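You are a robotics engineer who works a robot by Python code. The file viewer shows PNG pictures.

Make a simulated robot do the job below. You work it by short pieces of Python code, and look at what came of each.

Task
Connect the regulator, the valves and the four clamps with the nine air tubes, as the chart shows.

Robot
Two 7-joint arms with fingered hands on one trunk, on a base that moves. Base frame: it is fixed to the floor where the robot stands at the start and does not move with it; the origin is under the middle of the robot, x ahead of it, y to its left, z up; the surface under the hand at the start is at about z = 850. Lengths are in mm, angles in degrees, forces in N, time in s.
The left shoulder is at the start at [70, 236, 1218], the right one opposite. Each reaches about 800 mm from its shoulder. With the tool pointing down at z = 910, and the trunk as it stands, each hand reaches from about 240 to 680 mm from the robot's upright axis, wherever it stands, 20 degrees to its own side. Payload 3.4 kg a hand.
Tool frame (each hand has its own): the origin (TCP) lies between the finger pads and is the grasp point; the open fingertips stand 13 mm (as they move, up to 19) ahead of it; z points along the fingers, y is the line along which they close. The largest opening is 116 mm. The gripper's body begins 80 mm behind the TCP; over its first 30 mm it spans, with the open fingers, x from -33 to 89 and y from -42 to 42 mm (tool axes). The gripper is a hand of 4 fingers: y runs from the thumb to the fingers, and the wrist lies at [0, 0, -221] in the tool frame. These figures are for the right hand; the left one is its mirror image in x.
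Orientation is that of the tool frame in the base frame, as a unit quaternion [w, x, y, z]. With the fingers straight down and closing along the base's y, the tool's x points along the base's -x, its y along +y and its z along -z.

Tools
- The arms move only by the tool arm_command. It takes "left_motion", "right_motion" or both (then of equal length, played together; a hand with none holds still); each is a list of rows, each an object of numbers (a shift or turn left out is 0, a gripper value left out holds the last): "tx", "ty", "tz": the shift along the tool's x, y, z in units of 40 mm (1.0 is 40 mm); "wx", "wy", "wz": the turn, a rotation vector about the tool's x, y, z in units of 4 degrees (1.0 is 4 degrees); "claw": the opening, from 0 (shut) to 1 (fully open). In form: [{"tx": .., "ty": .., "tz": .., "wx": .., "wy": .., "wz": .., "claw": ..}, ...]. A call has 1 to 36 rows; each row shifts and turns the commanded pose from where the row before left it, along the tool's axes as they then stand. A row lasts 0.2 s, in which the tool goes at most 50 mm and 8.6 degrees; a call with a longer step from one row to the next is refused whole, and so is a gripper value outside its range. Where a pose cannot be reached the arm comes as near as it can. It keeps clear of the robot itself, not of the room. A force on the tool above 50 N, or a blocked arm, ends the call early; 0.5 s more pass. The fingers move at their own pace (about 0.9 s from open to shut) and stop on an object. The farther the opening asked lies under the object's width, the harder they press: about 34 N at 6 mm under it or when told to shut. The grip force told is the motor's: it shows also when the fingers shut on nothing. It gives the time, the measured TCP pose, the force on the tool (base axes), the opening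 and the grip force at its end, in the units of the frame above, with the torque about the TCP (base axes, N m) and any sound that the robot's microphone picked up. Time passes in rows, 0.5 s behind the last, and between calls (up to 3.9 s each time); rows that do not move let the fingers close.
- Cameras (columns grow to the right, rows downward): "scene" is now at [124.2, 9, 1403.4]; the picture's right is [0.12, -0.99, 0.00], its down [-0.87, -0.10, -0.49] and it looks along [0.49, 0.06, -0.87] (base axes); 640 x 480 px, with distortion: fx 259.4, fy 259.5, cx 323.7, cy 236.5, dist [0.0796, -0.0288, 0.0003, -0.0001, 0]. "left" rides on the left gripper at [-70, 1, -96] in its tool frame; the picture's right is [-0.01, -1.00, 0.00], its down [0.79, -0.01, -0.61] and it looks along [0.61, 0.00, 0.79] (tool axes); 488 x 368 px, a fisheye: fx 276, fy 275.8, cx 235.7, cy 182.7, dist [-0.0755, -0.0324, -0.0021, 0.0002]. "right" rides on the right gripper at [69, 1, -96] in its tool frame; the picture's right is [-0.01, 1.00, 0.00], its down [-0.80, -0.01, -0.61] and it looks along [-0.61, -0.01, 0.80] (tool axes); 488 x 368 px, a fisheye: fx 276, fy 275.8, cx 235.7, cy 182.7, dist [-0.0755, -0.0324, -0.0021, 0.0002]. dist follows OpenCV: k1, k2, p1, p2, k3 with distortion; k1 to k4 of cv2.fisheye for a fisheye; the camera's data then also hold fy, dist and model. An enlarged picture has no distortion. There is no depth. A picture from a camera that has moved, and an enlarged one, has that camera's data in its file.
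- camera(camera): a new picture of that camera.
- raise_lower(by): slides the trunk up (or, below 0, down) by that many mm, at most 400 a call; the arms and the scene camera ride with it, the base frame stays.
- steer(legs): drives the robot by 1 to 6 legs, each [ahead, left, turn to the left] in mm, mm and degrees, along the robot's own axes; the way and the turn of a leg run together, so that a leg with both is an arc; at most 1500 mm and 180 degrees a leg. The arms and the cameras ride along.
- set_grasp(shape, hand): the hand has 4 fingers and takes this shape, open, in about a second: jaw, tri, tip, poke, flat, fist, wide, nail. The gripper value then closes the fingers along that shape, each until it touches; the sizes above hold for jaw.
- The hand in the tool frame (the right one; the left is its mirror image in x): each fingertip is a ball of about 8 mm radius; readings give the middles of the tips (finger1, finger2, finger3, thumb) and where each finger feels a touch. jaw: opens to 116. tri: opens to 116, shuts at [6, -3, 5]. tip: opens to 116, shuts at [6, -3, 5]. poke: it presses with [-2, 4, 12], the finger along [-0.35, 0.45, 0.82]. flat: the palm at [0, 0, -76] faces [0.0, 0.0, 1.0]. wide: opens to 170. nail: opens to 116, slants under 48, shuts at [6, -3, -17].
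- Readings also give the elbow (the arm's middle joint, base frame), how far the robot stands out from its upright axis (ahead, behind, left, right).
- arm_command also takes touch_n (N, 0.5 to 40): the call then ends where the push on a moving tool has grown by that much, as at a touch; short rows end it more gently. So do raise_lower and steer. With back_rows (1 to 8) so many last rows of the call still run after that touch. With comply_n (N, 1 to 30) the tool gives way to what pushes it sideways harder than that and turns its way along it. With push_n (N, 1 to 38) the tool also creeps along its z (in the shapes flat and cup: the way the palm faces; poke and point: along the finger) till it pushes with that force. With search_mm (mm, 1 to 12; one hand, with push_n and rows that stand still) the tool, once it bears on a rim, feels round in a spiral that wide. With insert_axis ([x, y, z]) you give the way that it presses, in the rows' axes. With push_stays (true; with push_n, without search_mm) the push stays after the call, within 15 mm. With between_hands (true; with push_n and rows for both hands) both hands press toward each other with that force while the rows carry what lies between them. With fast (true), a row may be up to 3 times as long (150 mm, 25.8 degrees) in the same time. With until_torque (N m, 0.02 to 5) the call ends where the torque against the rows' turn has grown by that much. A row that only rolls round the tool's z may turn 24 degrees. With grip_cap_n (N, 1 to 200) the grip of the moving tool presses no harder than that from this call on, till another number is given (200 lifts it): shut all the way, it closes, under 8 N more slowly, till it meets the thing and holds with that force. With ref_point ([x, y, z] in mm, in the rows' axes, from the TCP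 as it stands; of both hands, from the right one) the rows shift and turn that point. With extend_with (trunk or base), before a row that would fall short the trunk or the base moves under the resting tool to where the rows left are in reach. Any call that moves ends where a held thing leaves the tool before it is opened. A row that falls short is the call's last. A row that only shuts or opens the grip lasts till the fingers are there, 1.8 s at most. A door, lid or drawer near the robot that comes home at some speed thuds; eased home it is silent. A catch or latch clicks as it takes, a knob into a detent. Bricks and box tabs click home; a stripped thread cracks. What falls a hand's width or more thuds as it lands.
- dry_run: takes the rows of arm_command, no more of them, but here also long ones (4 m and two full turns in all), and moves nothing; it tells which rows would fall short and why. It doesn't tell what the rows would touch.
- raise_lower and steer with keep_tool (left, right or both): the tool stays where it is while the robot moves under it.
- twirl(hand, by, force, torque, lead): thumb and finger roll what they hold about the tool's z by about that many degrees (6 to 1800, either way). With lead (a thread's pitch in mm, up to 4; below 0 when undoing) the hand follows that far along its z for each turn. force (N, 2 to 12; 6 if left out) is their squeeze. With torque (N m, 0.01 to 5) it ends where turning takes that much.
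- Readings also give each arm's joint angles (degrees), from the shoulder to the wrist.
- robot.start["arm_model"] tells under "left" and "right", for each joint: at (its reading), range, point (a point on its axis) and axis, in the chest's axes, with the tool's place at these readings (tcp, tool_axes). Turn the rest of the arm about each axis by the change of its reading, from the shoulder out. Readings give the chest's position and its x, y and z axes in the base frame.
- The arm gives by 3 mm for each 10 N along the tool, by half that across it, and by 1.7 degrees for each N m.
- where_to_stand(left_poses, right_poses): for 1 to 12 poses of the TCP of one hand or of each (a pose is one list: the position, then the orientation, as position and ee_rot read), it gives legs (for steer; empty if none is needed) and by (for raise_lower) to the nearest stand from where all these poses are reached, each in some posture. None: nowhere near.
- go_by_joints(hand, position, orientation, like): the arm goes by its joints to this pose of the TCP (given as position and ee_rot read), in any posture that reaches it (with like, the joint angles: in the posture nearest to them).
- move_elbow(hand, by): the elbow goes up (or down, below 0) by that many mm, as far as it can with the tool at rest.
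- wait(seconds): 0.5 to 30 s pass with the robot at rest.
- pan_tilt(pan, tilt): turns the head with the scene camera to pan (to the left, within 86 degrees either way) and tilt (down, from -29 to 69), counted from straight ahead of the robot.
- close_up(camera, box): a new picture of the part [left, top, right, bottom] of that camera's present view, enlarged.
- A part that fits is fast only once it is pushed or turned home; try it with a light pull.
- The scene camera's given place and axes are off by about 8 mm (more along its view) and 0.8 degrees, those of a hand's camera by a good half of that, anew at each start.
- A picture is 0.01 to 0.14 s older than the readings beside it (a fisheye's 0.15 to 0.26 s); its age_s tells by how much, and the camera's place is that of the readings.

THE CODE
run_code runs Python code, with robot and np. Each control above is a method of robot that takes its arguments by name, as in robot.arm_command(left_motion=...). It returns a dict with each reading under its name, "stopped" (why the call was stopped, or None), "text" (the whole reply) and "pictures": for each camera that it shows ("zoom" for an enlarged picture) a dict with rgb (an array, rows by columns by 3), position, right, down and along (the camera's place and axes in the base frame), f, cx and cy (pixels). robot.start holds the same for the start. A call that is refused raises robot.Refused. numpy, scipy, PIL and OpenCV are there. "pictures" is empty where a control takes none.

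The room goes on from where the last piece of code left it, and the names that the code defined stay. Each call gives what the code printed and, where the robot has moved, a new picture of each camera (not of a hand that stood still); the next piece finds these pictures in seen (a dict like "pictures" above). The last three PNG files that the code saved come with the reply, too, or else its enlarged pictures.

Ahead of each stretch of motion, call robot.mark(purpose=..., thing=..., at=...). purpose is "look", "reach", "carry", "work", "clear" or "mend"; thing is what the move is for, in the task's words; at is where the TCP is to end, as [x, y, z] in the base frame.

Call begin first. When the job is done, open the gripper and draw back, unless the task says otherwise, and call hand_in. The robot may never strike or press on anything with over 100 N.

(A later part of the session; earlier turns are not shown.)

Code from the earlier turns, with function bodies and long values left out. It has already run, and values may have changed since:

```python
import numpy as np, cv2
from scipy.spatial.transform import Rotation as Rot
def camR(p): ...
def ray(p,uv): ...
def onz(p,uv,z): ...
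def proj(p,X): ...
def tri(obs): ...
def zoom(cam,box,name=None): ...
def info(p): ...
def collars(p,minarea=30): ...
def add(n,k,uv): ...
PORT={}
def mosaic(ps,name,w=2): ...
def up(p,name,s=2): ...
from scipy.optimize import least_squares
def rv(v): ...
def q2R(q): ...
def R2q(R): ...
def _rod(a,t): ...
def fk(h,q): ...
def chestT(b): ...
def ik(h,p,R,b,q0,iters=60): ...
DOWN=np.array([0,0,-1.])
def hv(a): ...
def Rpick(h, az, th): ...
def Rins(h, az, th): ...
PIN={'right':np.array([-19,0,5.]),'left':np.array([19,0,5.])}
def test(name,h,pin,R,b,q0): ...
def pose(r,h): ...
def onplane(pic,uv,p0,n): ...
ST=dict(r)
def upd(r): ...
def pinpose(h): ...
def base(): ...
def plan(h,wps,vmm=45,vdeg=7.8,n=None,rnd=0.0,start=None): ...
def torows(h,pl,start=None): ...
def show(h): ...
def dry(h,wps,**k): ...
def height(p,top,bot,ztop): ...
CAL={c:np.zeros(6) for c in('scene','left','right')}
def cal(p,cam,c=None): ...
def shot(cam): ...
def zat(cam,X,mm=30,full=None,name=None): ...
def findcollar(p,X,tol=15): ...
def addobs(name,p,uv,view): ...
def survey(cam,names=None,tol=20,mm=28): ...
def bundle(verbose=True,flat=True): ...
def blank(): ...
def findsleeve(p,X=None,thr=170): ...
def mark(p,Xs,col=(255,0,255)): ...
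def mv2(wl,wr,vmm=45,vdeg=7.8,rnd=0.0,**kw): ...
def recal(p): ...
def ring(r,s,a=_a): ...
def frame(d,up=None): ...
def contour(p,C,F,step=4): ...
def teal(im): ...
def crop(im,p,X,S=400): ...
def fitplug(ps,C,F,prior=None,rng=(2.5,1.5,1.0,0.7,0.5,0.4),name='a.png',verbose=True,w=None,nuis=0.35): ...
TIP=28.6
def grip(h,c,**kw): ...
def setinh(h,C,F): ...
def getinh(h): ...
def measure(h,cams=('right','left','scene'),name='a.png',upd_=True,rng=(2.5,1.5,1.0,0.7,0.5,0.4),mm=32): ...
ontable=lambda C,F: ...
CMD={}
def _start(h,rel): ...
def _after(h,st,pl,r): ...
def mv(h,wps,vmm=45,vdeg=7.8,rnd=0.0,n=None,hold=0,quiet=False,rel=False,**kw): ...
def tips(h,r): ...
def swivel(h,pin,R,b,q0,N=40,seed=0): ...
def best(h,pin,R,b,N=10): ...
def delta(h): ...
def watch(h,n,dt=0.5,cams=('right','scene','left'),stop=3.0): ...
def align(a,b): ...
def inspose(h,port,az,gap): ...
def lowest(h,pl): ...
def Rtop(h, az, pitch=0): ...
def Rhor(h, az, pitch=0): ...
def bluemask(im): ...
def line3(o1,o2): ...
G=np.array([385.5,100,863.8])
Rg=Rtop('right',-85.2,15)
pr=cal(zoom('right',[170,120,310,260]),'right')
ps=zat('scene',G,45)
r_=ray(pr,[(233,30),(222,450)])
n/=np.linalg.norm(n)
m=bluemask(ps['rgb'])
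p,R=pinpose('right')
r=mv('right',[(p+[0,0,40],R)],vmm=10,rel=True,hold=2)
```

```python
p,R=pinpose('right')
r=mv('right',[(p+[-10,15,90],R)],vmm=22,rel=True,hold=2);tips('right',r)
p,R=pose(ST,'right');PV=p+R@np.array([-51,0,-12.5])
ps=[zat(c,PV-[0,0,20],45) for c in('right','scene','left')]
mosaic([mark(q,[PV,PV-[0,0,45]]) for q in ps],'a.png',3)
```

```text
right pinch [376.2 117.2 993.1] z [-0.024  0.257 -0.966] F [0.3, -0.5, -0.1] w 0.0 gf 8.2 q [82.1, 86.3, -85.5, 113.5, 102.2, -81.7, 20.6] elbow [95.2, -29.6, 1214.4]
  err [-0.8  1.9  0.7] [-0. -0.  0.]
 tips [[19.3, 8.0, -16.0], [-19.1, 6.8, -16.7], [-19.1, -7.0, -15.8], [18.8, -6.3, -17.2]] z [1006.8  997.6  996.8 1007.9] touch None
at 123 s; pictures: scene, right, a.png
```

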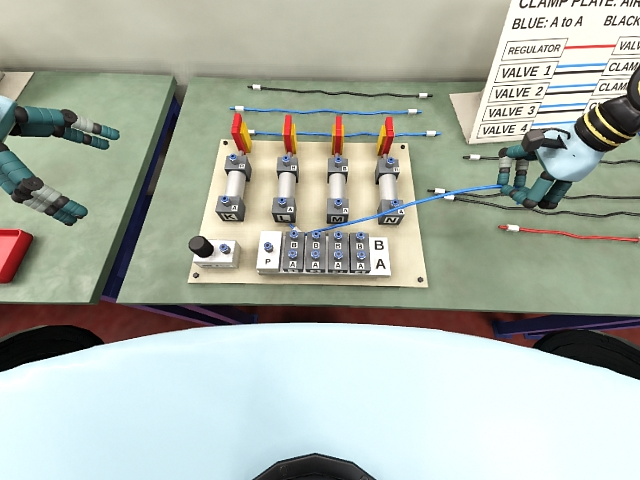

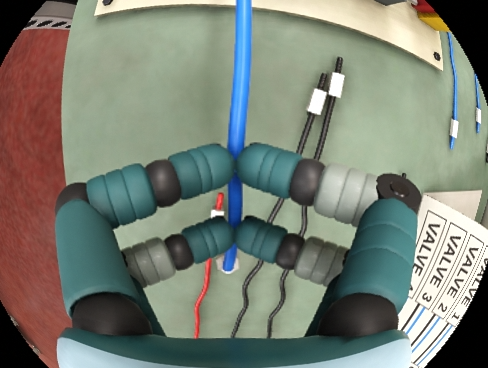

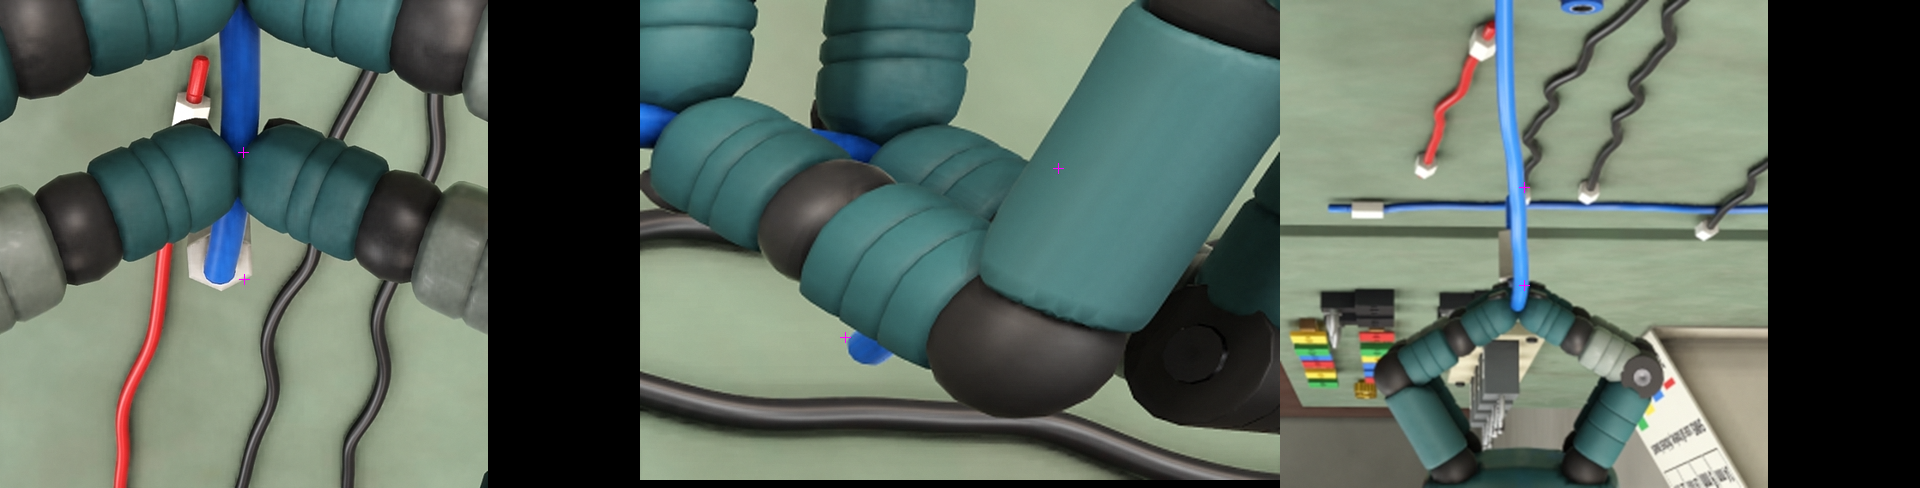

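```python
CMD['right']=pose(ST,'right')
p,R=pinpose('right');off=np.array([-3.5,-31,-8.3])   # pivot minus pinch
Ph=PORT['NA']+[0,0,12+43]-off
robot.mark(purpose='carry',thing='blue air tube to clamp N port A',at=(Ph-R@PIN['right']).round(1).tolist())
r=mv('right',[((p+Ph)/2+[0,0,25],R),(Ph,R)],vmm=28,rnd=1.5,hold=3)
PV=pinpose('right')[0]+off
ps=[zat(c,PV-[0,0,28],42) for c in('right','scene','left')]
mosaic([mark(q,[PV,PV-[0,0,43],PORT['NA']]) for q in ps],'a.png',3)
```

```text
right pinch [393.1 350.6 992.1] z [-0.024  0.257 -0.966] F [0.3, -0.3, 0.0] w 0.0 gf 7.9 q [83.9, 50.1, -88.0, 116.9, 92.7, -76.3, 60.5] elbow [244.7, 47.3, 1205.7]
  err [ 0.8 -0.9 -0.5] [-0. -0.  0.]
at 126 s; pictures: scene, right, a.png
```

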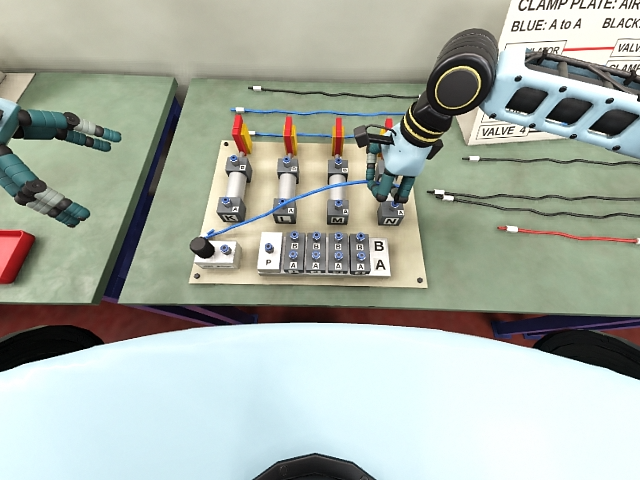

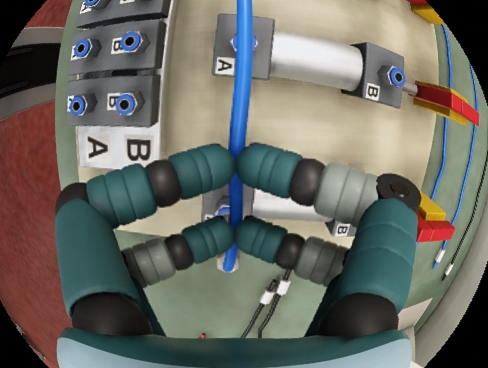

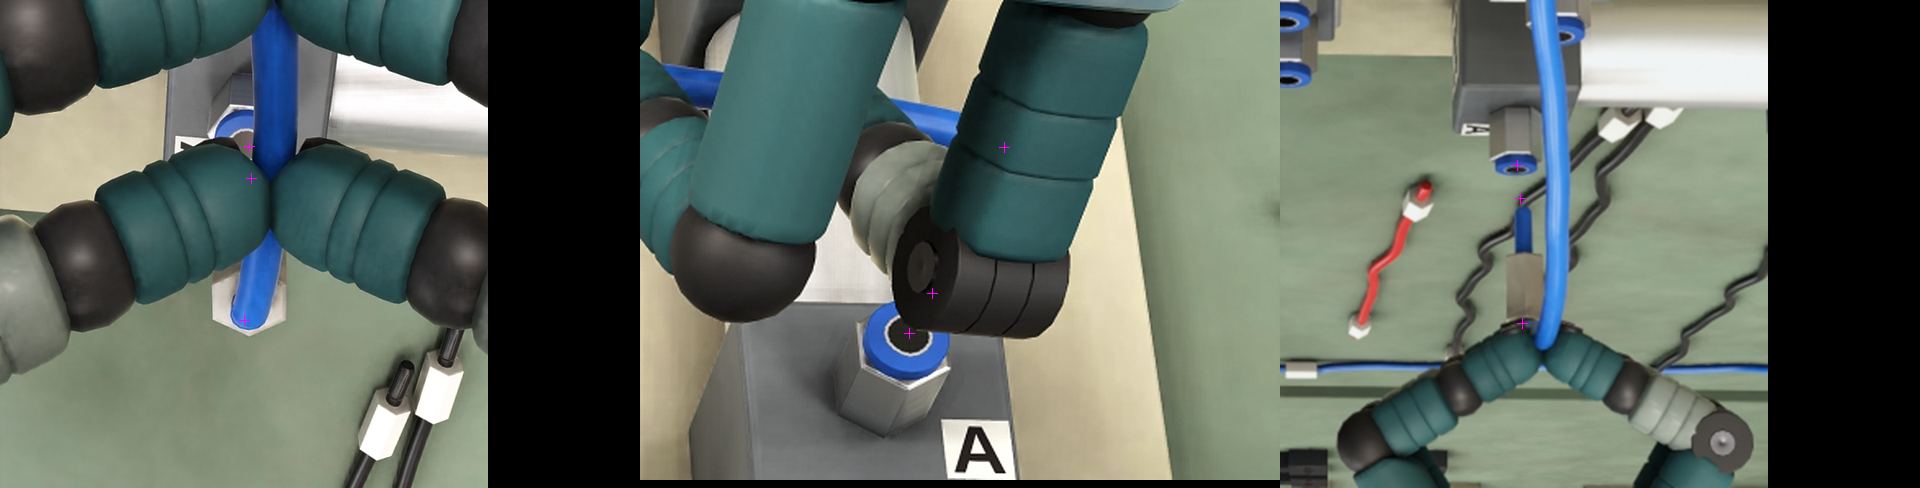

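```python
USED=set()
CORR={c:np.zeros(6) for c in CAL}
_cal0=cal
def cal(p,cam,c=None): return _cal0(p,cam,CAL[cam]+CORR[cam] if c is None else c)
def localcal(cam,near,nmax=8,verbose=True):
    CORR[cam]=np.zeros(6);full=shot(cam);ob=[]
    for n in sorted(PORT,key=lambda n:np.linalg.norm(PORT[n]-near)):
        if n in USED: continue
        p=zat(cam,PORT[n],22,full)
        if p is None: continue
        b=findcollar(p,PORT[n],7)
        if b: ob.append((n,p,b[1]))
        if len(ob)>=nmax: break
    if not ob: print(cam,'no collars');return
    def f(x):
        r=[x/[.8,.8,.8,2.5,2.5,2.5]]
        for n,p,uv in ob:
            q=_cal0({**p,**p['raw']},cam,CAL[cam]+x);d=np.linalg.norm(PORT[n]-q['position'])
            r.append((proj(q,PORT[n])-uv)*d/q['f']/(0.1+np.linalg.norm(PORT[n]-near)*0.001))
        return np.concatenate(r)
    s=least_squares(f,np.zeros(6));CORR[cam]=s.x
    if verbose: print(cam,[o[0] for o in ob],s.x.round(1),'rms',np.sqrt((s.fun[6:]**2).mean()).round(1))
vertical=lambda C,F:F[:2,2]/0.01
for c in('right','left'): localcal(c,PORT['NA'])
ps=[zat(c,PV-[0,0,22],30) for c in('right','left')]
C,F=fitplug(ps,PV+[1,0,-11],frame(DOWN,[0,1,0]),prior=vertical,nuis=0.15);print('tip-port',(C+F[:,2]*TIP-PORT['NA']).round(2))
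```

```text
right ['4B', '4A', '3B', 'MB', '3A'] [ 0.3  0.3 -0.2  0.1  0.8 -1.8] rms 0.2
left ['4B', '4A', '3B', 'MB', '3A', '2B', '2A', '1B'] [ 0.1 -0.2  0.1  2.1  0.3 -1.3] rms 0.1
plug [390.74 319.71 971.05] d [-0.001 -0.003 -1.   ] az -112.9 pts [36, 62] inl 0.87 nuis [[-0.1, -0.0], [0.1, 0.0]]
tip-port [ 1.92 -0.95 13.19]
at 126 s; pictures: a.png
```

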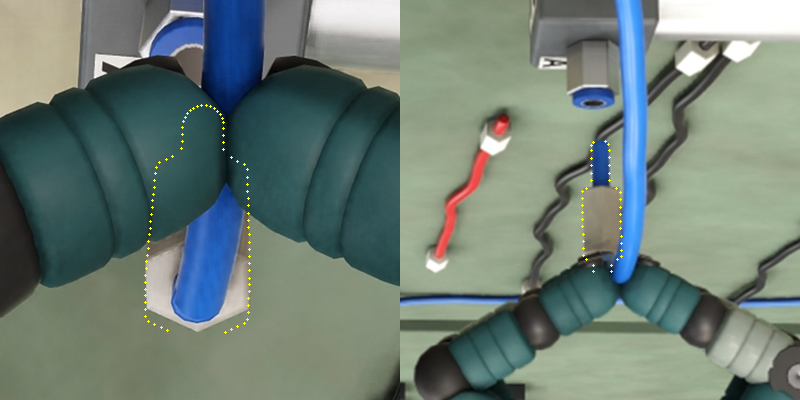

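```python
PL={}
def setpl(h,C,F):
    p,R=pose(ST,h);PL[h]=(R.T@(C-14*F[:,2]-p),F)
def getpl(h):
    p,R=pose(ST,h);F=frame(DOWN,PL[h][1][:,0]);return p+R@PL[h][0]+14*DOWN,F
def look(h,port,cams=('right','left'),prior=vertical,guess=None,name='a.png',mm=30,**k):
    C,F=guess or getpl(h)
    for c in cams: localcal(c,PORT[port],6,False)
    ps=[zat(c,C+F[:,2]*10,mm) for c in cams]
    C,F=fitplug(ps,C,F,prior=prior,nuis=0.15,name=name,**k);e=C+F[:,2]*TIP-PORT[port];print('tip-port',e.round(2));return C,F,e
setpl('right',C,F);e=C+F[:,2]*TIP-PORT['NA']
p,R=pinpose('right');r=mv('right',[(p-e+[0,0,3],R)],n=3,hold=2,rel=True)
C,F,e=look('right','NA');setpl('right',C,F)
```

```text
right pinch [391.3 353.2 982.7] z [-0.024  0.257 -0.966] F [0.0, -0.2, -1.4] w 0.0 gf 8.1 q [82.9, 49.9, -88.6, 117.0, 91.4, -75.3, 60.8] elbow [245.9, 48.6, 1202.2]
  err [0.1 1.7 0.8] [-0. -0.  0.]
plug [389.09 321.93 959.84] d [ 0.011  0.002 -1.   ] az 12.2 pts [49, 56] inl 0.8 nuis [[-0.1, 0.0], [0.1, -0.0]]
tip-port [0.62 1.44 1.98]
at 127 s; pictures: scene, right, a.png
```

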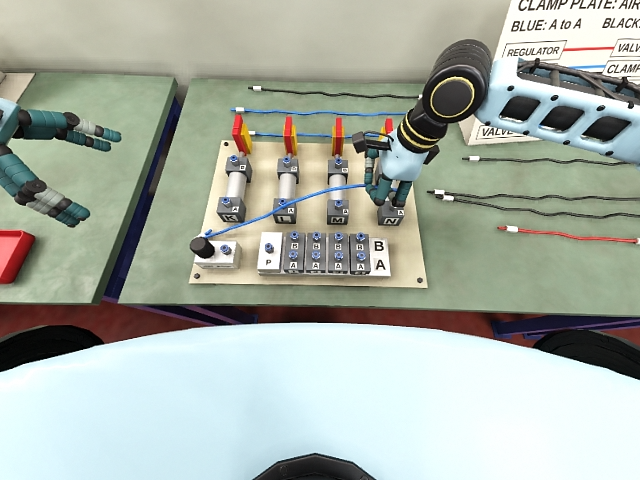

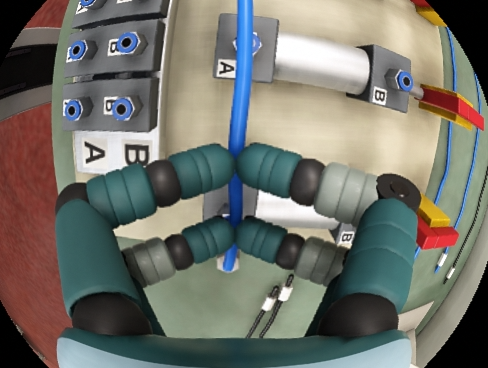

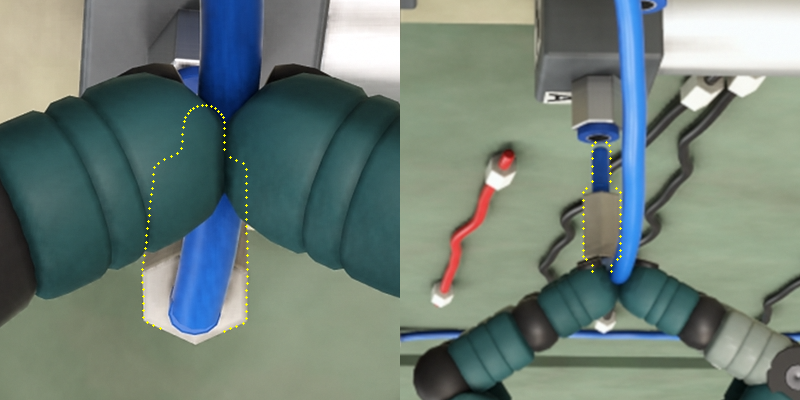

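```python
p,R=pinpose('right');T=p-e
r=mv('right',[(T+[0,0,2],R)],n=1,rel=True)
p,R=pinpose('right');print('lateral left',(p-T).round(1))
if np.linalg.norm((p-T)[:2])<1.0:
    r=mv('right',[(T+[0,0,-7],R)],n=4,hold=1,rel=True)
C,F,e=look('right','NA',prior=lambda C,F:F[:2,2]/0.1)
```

```text
right pinch [389.1 352.1 983.2] z [-0.024  0.257 -0.966] F [-0.2, 0.2, -0.6] w 0.0 gf 8.5 q [82.9, 50.4, -88.6, 117.4, 91.4, -75.3, 60.8] elbow [246.1, 50.1, 1201.7]
  err [-1.6  0.3  0.5] [-0. -0.  0.]
lateral left [-1.6  0.3  2.5]
plug [388.13 320.38 959.05] d [ 0.028 -0.02  -0.999] az -35.8 pts [51, 57] inl 0.78 nuis [[0.0, -0.0], [-0.0, 0.0]]
tip-port [ 0.14 -0.76  1.21]
at 128 s; pictures: scene, a.png
```

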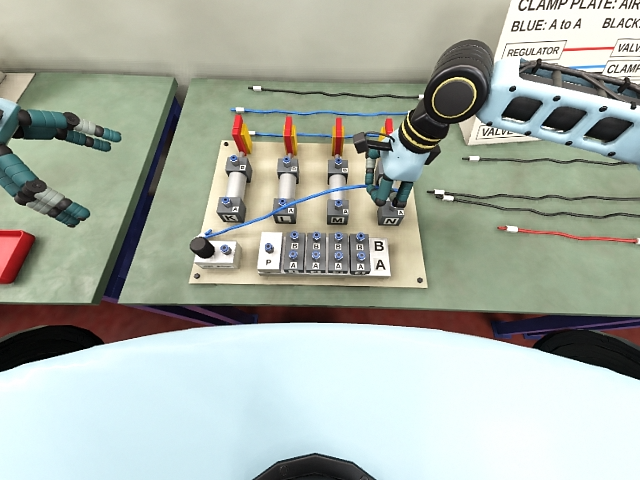

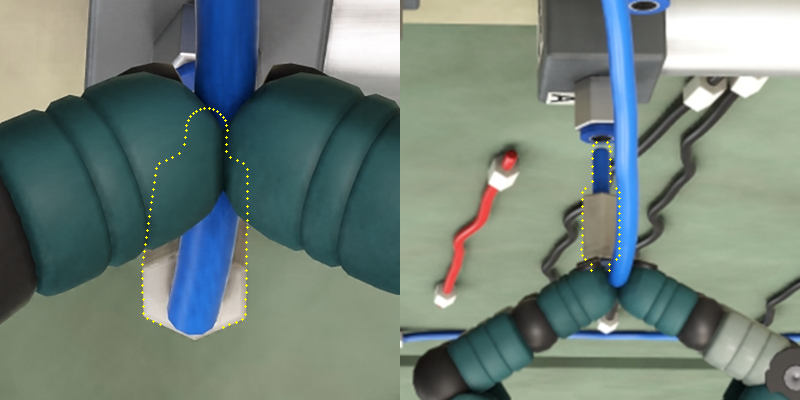

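```python
upd(robot.wait(seconds=0.5));show('right')
C,F,e=look('right','NA',name=None);setpl('right',C,F)
p,R=pinpose('right');T=p-e*[0.7,0.7,1]
r=mv('right',[(T+[0,0,0.5],R),(T+[0,0,-7],R)],n=5,hold=1,rel=True)
C,F,e=look('right','NA',prior=lambda C,F:F[:2,2]/0.1,guess=(C+[0,0,-7],F))
```

```text
right pinch [389.2 352.  982.9] z [-0.024  0.257 -0.966] F [0.8, 0.3, 0.6] w 0.0 gf 7.7 q [82.8, 50.4, -88.6, 117.3, 91.4, -75.3, 60.7] elbow [246.1, 50.1, 1201.7]
plug [387.77 319.35 959.02] d [ 0.006  0.002 -1.   ] az 15.9 pts [42, 60] inl 0.79 nuis [[0.1, 0.0], [-0.1, -0.0]]
tip-port [-0.84 -1.16  1.16]
right pinch [392.5 350.8 973.1] z [-0.024  0.257 -0.966] F [0.6, -0.2, 0.0] w 0.0 gf 8.1 q [82.0, 50.1, -89.1, 116.9, 90.4, -74.5, 60.5] elbow [244.9, 50.0, 1196.2]
  err [ 2.7 -2.  -1.6] [-0. -0.  0.]
plug [388.55 318.75 952.79] d [ 0.008  0.109 -0.994] az 86.0 pts [54, 44] inl 0.89 nuis [[-0.0, 0.0], [0.0, -0.0]]
tip-port [-0.01  1.31 -4.9 ]
at 130 s; pictures: scene, right, a.png
```

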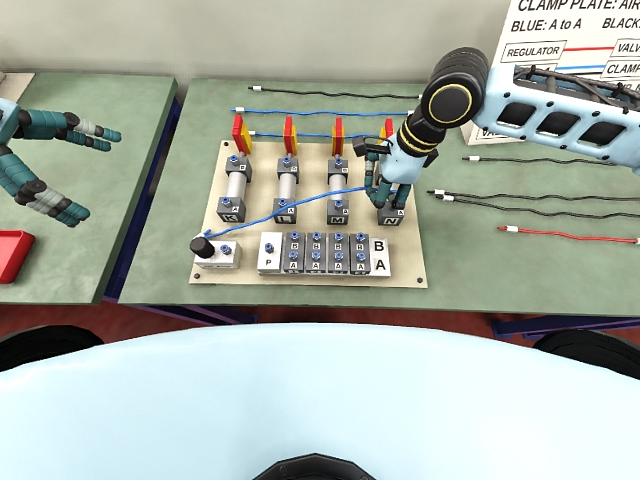

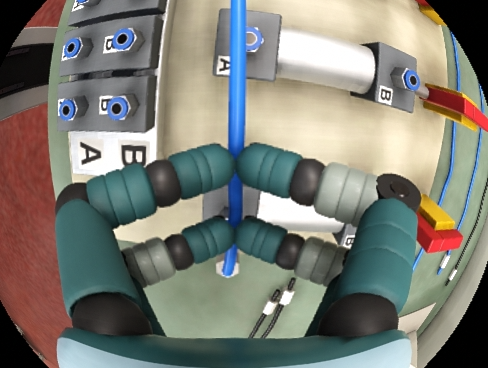

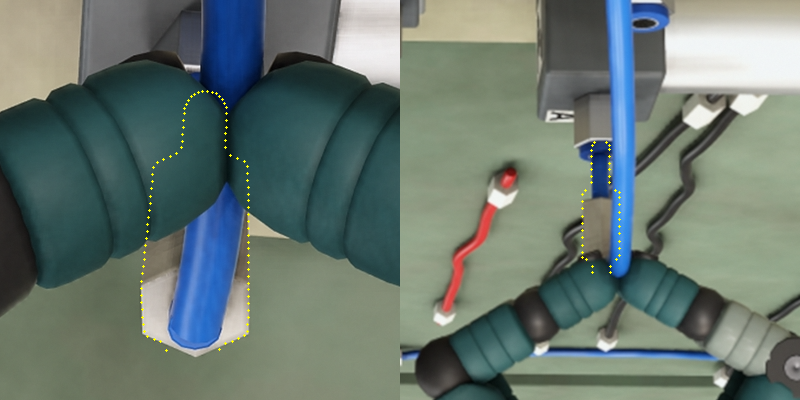

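```python
X=PORT['NA']+[0,0,12]
pl_=zat('left',X,22);ps=zat('scene',X+[0,0,8],30);pr=zat('right',X+[0,0,20],25)
mosaic([mark(q,[PORT['NA'],PORT['NA']+[0,0,17.6],PORT['NA']+[0,0,39.8]]) for q in (pl_,ps,pr)],'a.png',3)
```

```text
at 130 s; pictures: a.png
```

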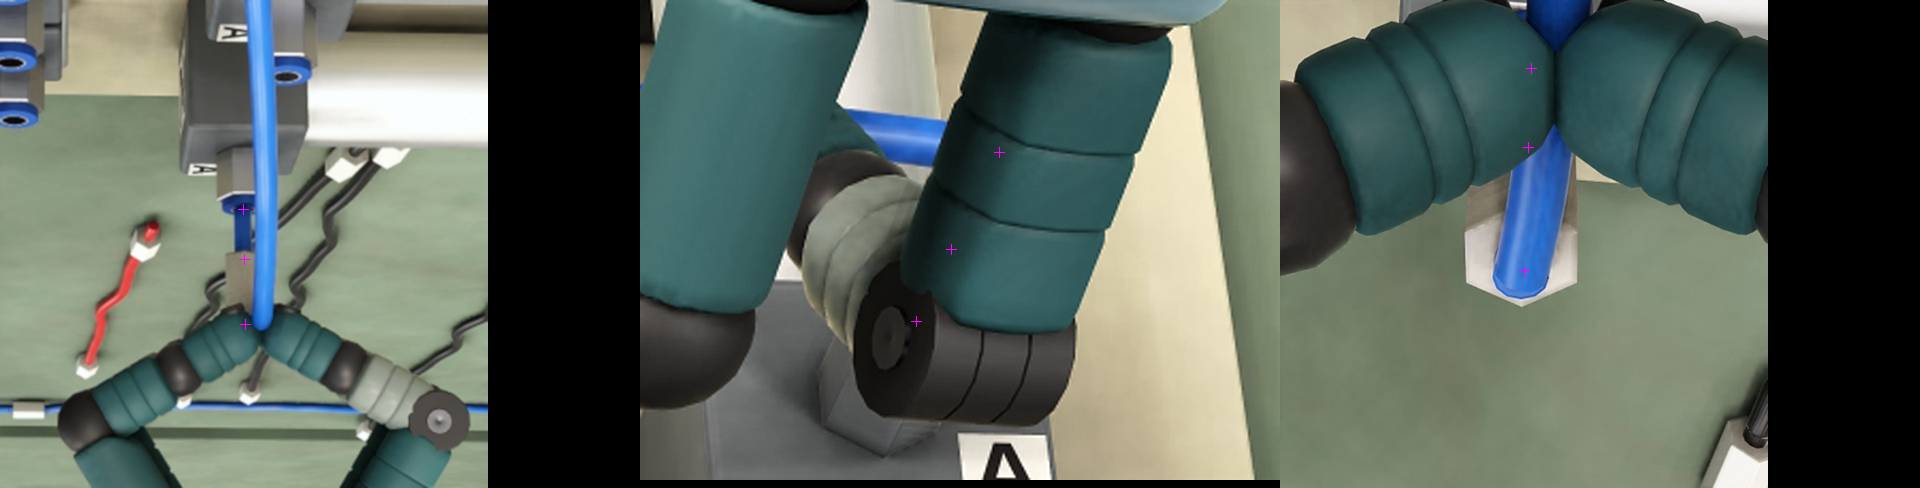

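```python
def about(h,X,Rw,dp=(0,0,0),steps=4):
    p,R=pinpose(h);w=Rot.from_matrix(Rw).as_rotvec();return [(X+rv(w*t)@(p-X)+np.array(dp)*t,rv(w*t)@R) for t in np.arange(1,steps+1)/steps]
W=about('right',PORT['NA'],rv([0,0,np.radians(-38)]),(-1,0.5,2))
r=mv('right',W,vdeg=5,rel=True,hold=2)
X=PORT['NA']+[0,0,12]
for c in CAL: localcal(c,PORT['NA'],6,False)
pl_=zat('left',X,22);ps=zat('scene',X+[0,0,8],30);pr=zat('right',X+[0,0,20],25)
mosaic([mark(q,[PORT['NA'],PORT['NA']+[0,0,17.6],PORT['NA']+[0,0,39.8]]) for q in (pl_,ps,pr)],'a.png',3)
```

```text
right pinch [407.8 342.3 977.1] z [ 0.136  0.214 -0.967] F [0.3, 1.4, 0.0] w 0.0 gf 7.9 q [84.4, 51.3, -90.6, 118.6, 81.9, -72.7, 100.4] elbow [243.3, 46.9, 1202.0]
  err [-1.7 -0.3  1.9] [-0.27  0.06  0.44]
at 133 s; pictures: scene, right, a.png
```

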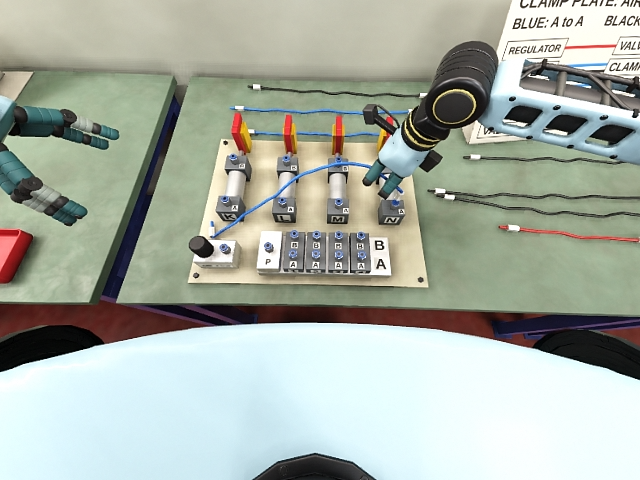

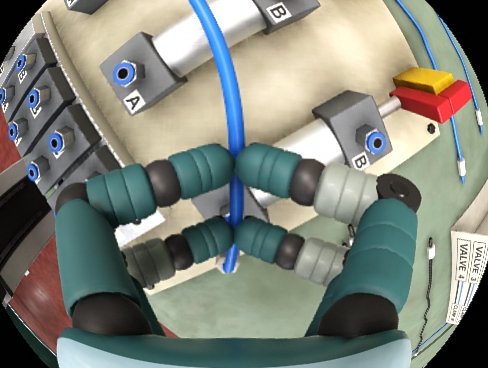

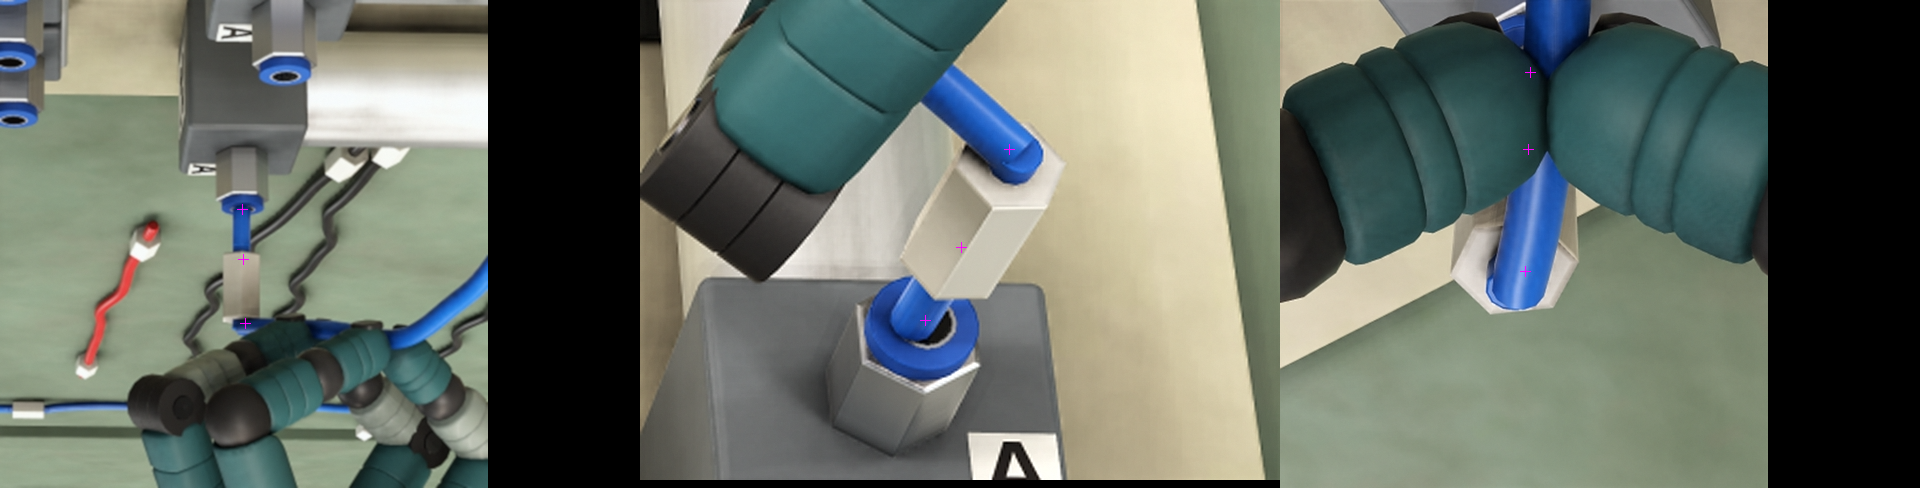

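```python
loose=lambda C,F:F[:2,2]/0.15
C,F,e=look('right','NA',('scene','left','right'),loose,guess=(PORT['NA']+[0,0.5,28],frame([0,0.06,-1],[0,1,0])),name='b.png');print(F[:,2])
def trunk(by,**k):
    r=upd(robot.raise_lower(by=float(by),**k))
    for h in CMD: CMD[h]=(CMD[h][0]+[0,0,by],CMD[h][1])
    return r
t0=ST['time'];r=trunk(8);upd(robot.wait(seconds=0.5));show('right');print(ST['time']-t0)
C,F,e=look('right','NA',('scene','left','right'),loose,guess=(C+[0,0,3],F));setpl('right',C,F)
```

```text
plug [387.68 321.08 956.66] d [ 0.033  0.048 -0.998] az 55.3 pts [114, 63, 58] inl 0.94 nuis [[0.1, -0.0], [0.1, 0.0], [-0.1, -0.1]]
tip-port [-0.16  1.88 -1.15]
[ 0.03310631  0.04778148 -0.99830902]
right pinch [407.7 341.9 984.1] z [ 0.135  0.213 -0.968] F [0.1, -0.4, 1.3] w 0.0 gf 8.1 q [84.5, 51.4, -90.3, 118.7, 82.1, -73.0, 100.3] elbow [242.2, 42.8, 1207.8]
1.3000000000000114
plug [385.58 320.89 959.3 ] d [ 0.034  0.017 -0.999] az 27.1 pts [78, 25, 27] inl 0.88 nuis [[-0.0, 0.0], [-0.0, 0.0], [0.0, 0.0]]
tip-port [-2.22  0.83  1.46]
at 134 s; pictures: scene, right, left, b.png, a.png
```

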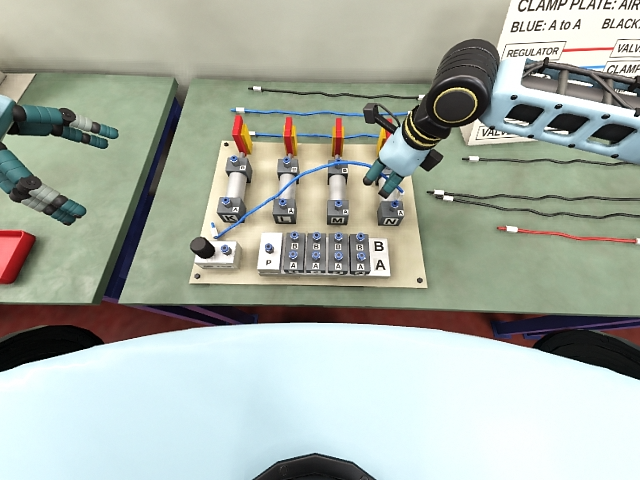

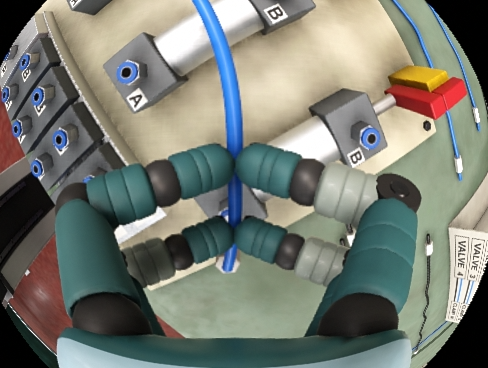

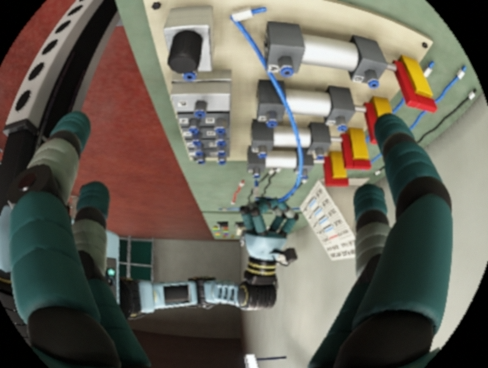

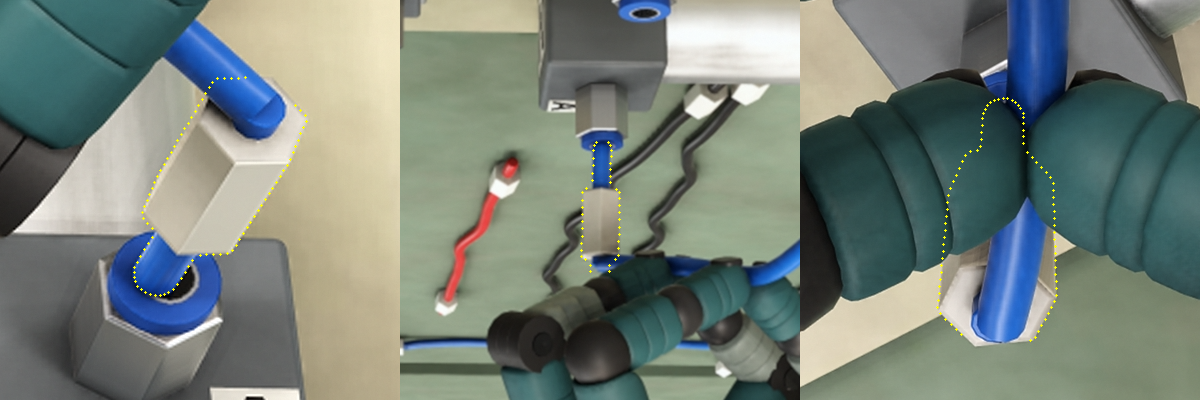

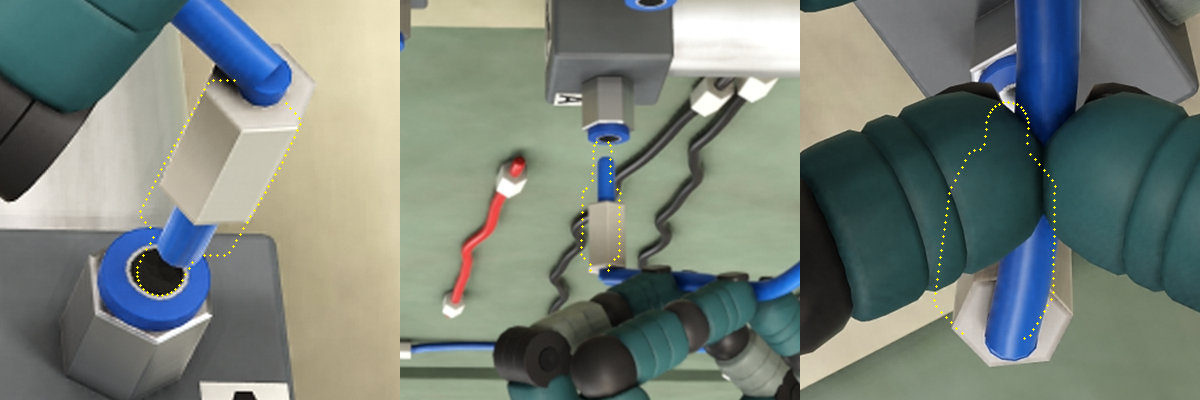

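```python
def coarse(ps,C,F,span=(7,7,9),step=1.0):
    g=np.stack(np.meshgrid(*[np.arange(-s,s+.01,step) for s in span],indexing='ij'),-1).reshape(-1,3);tot=np.zeros(len(g))
    for p in ps:
        if p is None: continue
        pxmm=p['f']/((C-p['position'])@p['along']);im=cv2.GaussianBlur(np.sqrt(p['rgb'].astype(np.float32)+8),(0,0),max(1,0.35*pxmm))
        gx=cv2.Sobel(im,cv2.CV_32F,1,0)*pxmm/8;gy=cv2.Sobel(im,cv2.CV_32F,0,1)*pxmm/8
        t=cv2.dilate(cv2.morphologyEx(teal(p['rgb']).astype(np.uint8),cv2.MORPH_OPEN,np.ones((5,5),np.uint8)),np.ones((7,7),np.uint8))
        k=contour(p,C,F,max(4,1.2*pxmm));H,W=t.shape;d=proj(p,C+g)-proj(p,C)
        U=np.clip(np.round(k[None,:,3]+d[:,:1]),0,W-1).astype(int);V=np.clip(np.round(k[None,:,4]+d[:,1:]),0,H-1).astype(int)
        s=np.linalg.norm(gx[V,U]*k[None,:,5,None]+gy[V,U]*k[None,:,6,None],axis=-1);s=np.minimum(s,1.6);s[t[V,U]>0]=0.45
        tot+=s.mean(1)
    tot-=0.0006*(g**2).sum(1);return C+g[tot.argmax()]
def look(h,port,cams=('scene','left','right'),prior=loose,guess=None,name='a.png',mm=32,span=(6,6,8),**k):
    C,F=guess or getpl(h)
    for c in cams: localcal(c,PORT[port],5,False)
    ps=[zat(c,C+F[:,2]*10,mm) for c in cams];C=coarse(ps,C,F,span)
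    C,F=fitplug(ps,C,F,prior=prior,nuis=0.15,name=name,rng=(2,1.5,1,0.7,0.5,0.4),**k);e=C+F[:,2]*TIP-PORT[port];print('tip-port',e.round(2));return C,F,e
C,F,e=look('right','NA');setpl('right',C,F)
```

```text
plug [387.58 319.77 963.94] d [ 0.015 -0.005 -1.   ] az -18.2 pts [115, 63, 54] inl 0.92 nuis [[0.0, 0.0], [0.0, 0.1], [-0.0, -0.1]]
tip-port [-0.76 -0.94  6.09]
at 134 s; pictures: a.png
```

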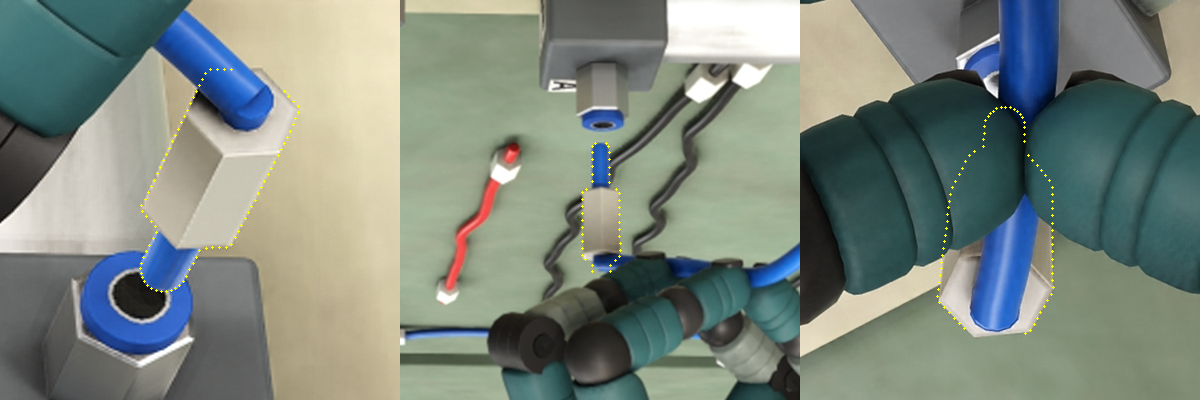

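```python
p,R=pinpose('right');r=mv('right',[(p-e*[0.7,0.7,0],R)],n=1,hold=2,rel=True)
C,F,e=look('right','NA',name=None);setpl('right',C,F)
if np.linalg.norm(e[:2])<0.9:
    r=trunk(-(e[2]+8));upd(robot.wait(seconds=0.5));show('right')
    C,F,e=look('right','NA')
```

```text
right pinch [406.7 342.3 985.2] z [ 0.135  0.213 -0.968] F [0.1, -0.2, 0.1] w 0.0 gf 8.1 q [84.5, 51.2, -90.3, 118.7, 82.1, -73.1, 100.4] elbow [241.6, 44.9, 1211.1]
  err [-1.5 -0.3  1.1] [ 0. -0.  0.]
plug [387.56 320.63 964.67] d [ 0.004 -0.003 -1.   ] az -35.6 pts [117, 63, 55] inl 0.93 nuis [[0.0, 0.0], [-0.0, 0.1], [-0.0, -0.1]]
tip-port [-1.11 -0.01  6.81]
at 135 s; pictures: scene, 992_zoom.png, 994_zoom.png, 996_zoom.png
```

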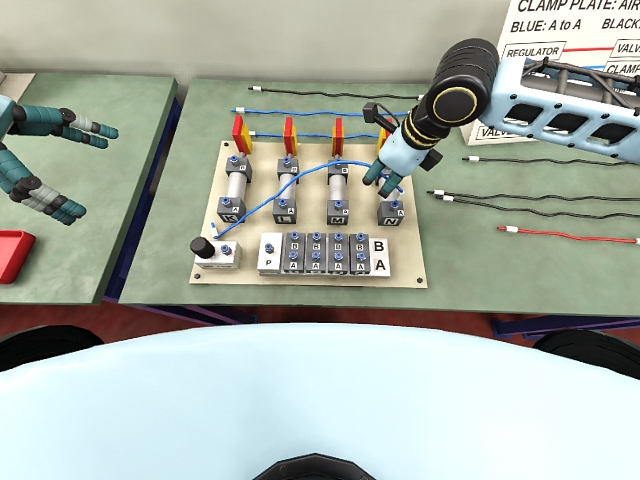

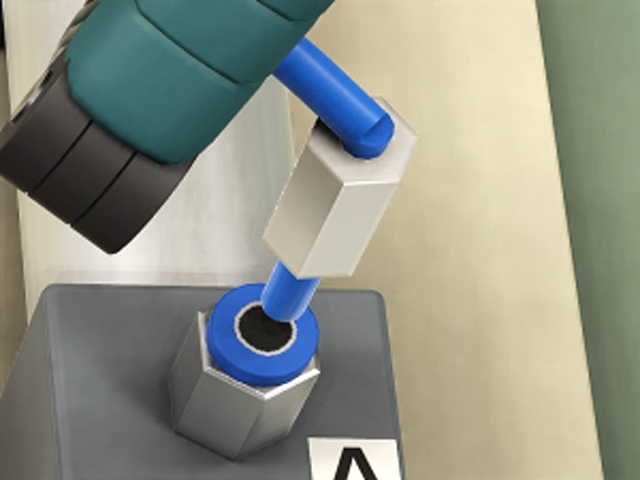

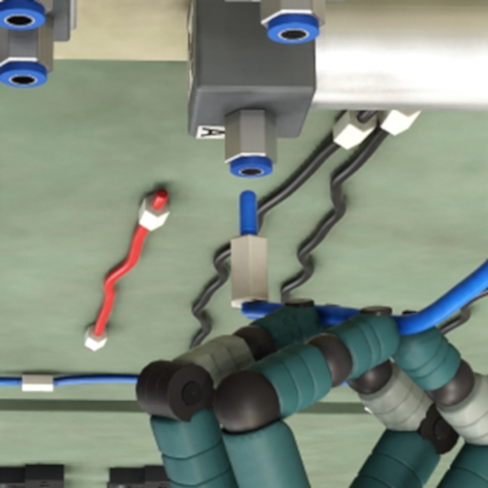

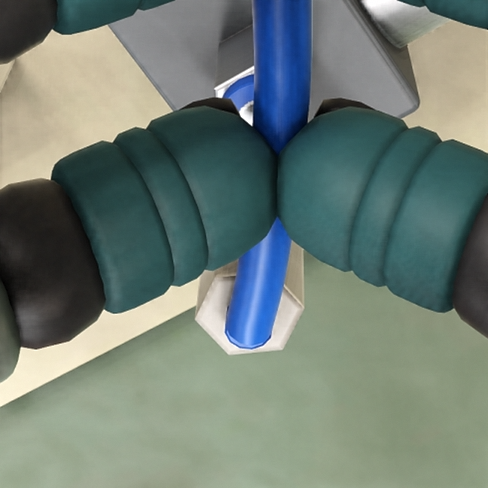

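```python
p,R=pinpose('right');r=mv('right',[(p-e*[0.9,0.9,0],R)],n=1,hold=2,rel=True)
C,F,e=look('right','NA',name='a.png');setpl('right',C,F)
if np.linalg.norm(e[:2])<1.0:
    r=trunk(-(e[2]+8));upd(robot.wait(seconds=0.5));show('right')
    C,F,e=look('right','NA')
```

```text
right pinch [408.1 343.  984.4] z [ 0.135  0.213 -0.968] F [-0.6, 0.5, -1.0] w 0.0 gf 8.1 q [84.4, 51.1, -90.3, 118.4, 82.1, -73.0, 100.2] elbow [242.2, 44.7, 1210.6]
  err [ 0.4  0.7 -0.8] [ 0. -0.  0.]
plug [388.25 320.72 964.64] d [-0.006 -0.003 -1.   ] az -148.8 pts [117, 59, 48] inl 0.95 nuis [[0.1, -0.1], [-0.0, 0.1], [-0.0, -0.1]]
tip-port [-0.69  0.06  6.78]
right pinch [408.6 342.9 970.1] z [ 0.135  0.213 -0.968] F [0.2, 0.1, -0.2] w 0.0 gf 8.2 q [83.9, 51.0, -90.7, 118.2, 81.5, -72.5, 100.2] elbow [240.6, 45.1, 1197.1]
plug [388.21 320.42 954.63] d [ 0.031 -0.001 -1.   ] az -1.4 pts [110, 51, 63] inl 0.92 nuis [[0.0, -0.0], [0.0, -0.0], [-0.1, 0.0]]
tip-port [ 0.32 -0.16 -3.22]
at 137 s; pictures: scene, right, left, a.png
```

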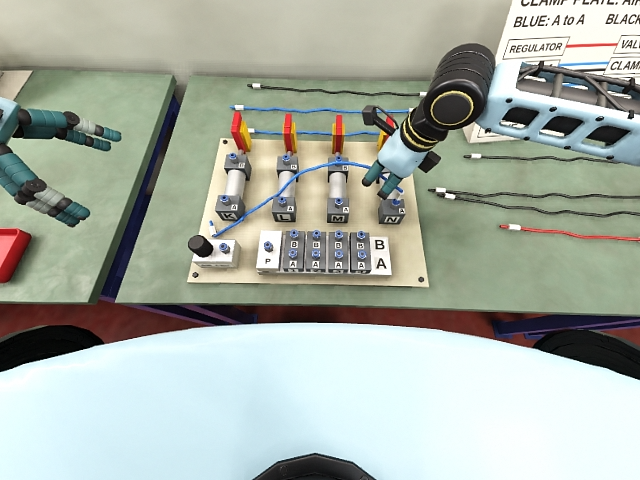

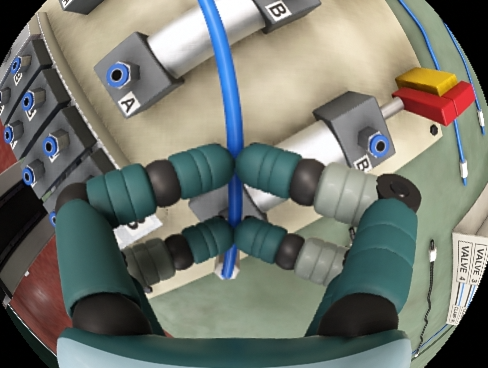

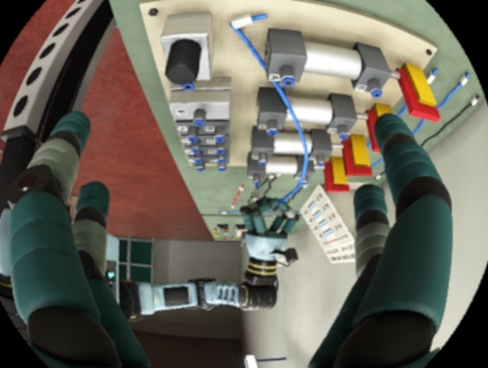

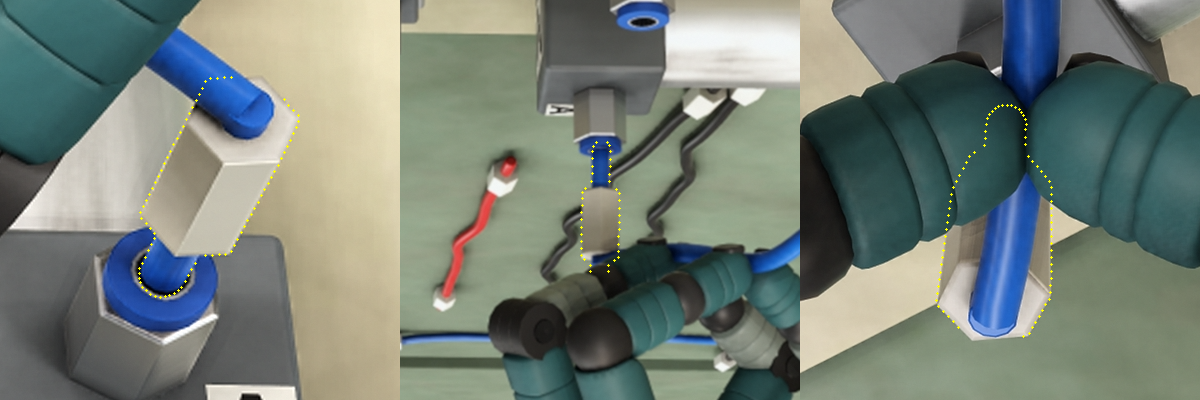

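```python
robot.mark(purpose='mend',thing='blue air tube',at=[345,175,880])
CMD['right']=pose(ST,'right');p,R=pinpose('right')
Rl=Rtop('right',-92,8)
W=[(p+[0,0,45],R),((350,200,1000),Rl),((338,135,915),Rl),((338,140,895),Rl),((338,160,872),Rl),((338,180,860),Rl)]
r=mv('right',W,vmm=28,rnd=0.4,hold=1)
r=mv('right',[((338,180,862),Rl,0.2),((338,180,865),Rl,0.2)],n=3,quiet=True)
r=mv('right',[((338,180,935),Rl,0.2)],vmm=25,hold=1)
```

```text
right pinch [339.3 179.7 859.1] z [ 0.01   0.145 -0.989] F [-0.6, 0.5, -0.2] w 0.0 gf 7.9 q [67.4, 78.2, -95.2, 122.4, 76.3, -63.3, 47.6] elbow [124.2, -21.5, 1184.3]
  err [ 1.6 -0.3 -0.8] [ 0.35 -0.23 -0.62]
right pinch [336.6 180.  933.4] z [ 0.012  0.146 -0.989] F [-0.9, 1.0, -0.8] w 23.9 gf 0.1 q [73.3, 83.5, -87.8, 129.1, 84.9, -73.5, 47.2] elbow [104.5, -30.4, 1200.1]
  err [-1.1  0.  -1.5] [ 0.43 -0.31 -0.62]
at 143 s; pictures: scene, right
```

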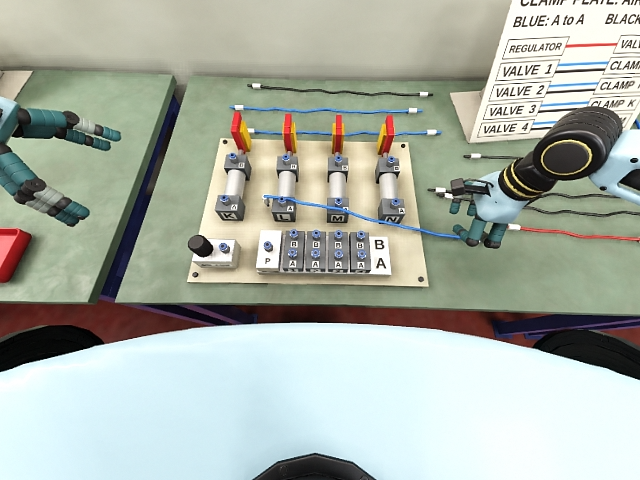

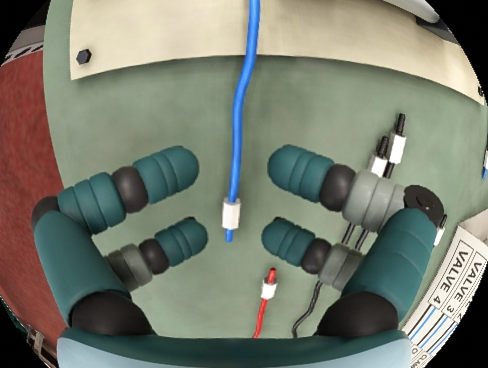

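```python
for c in CAL: CORR[c]=np.zeros(6)
upd(robot.set_grasp(shape='jaw',hand='right'));upd(robot.wait(seconds=0.5))
f=shot('right');Xa=onz(f,(229,240),856);Xb=onz(f,(231,215),856)
pb=zat('right',Xb,32);pa=zat('scene',Xb,32)
C,F=fitplug([pb],Xb,frame(Xa-Xb),prior=ontable,rng=(4,3,2,1.2,0.7,0.5),name='b.png');PV=C-14*F[:,2];print('pivot',PV)
Xm=PV-30*F[:,2]
pr=zat('right',Xm,60);ps=zat('scene',Xm,60);pl_=zat('left',Xm,60);mosaic([mark(q,[PV,PV-38*F[:,2]]) for q in(pr,ps,pl_)],'a.png',3)
```

```text
plug [331.26 136.46 855.9 ] d [-0.129 -0.992 -0.016] az -97.4 pts [158] inl 0.99 nuis [[0.0, -0.0]]
pivot [333.05826134 150.3453617  856.12664065]
at 145 s; pictures: scene, right, b.png, a.png
```

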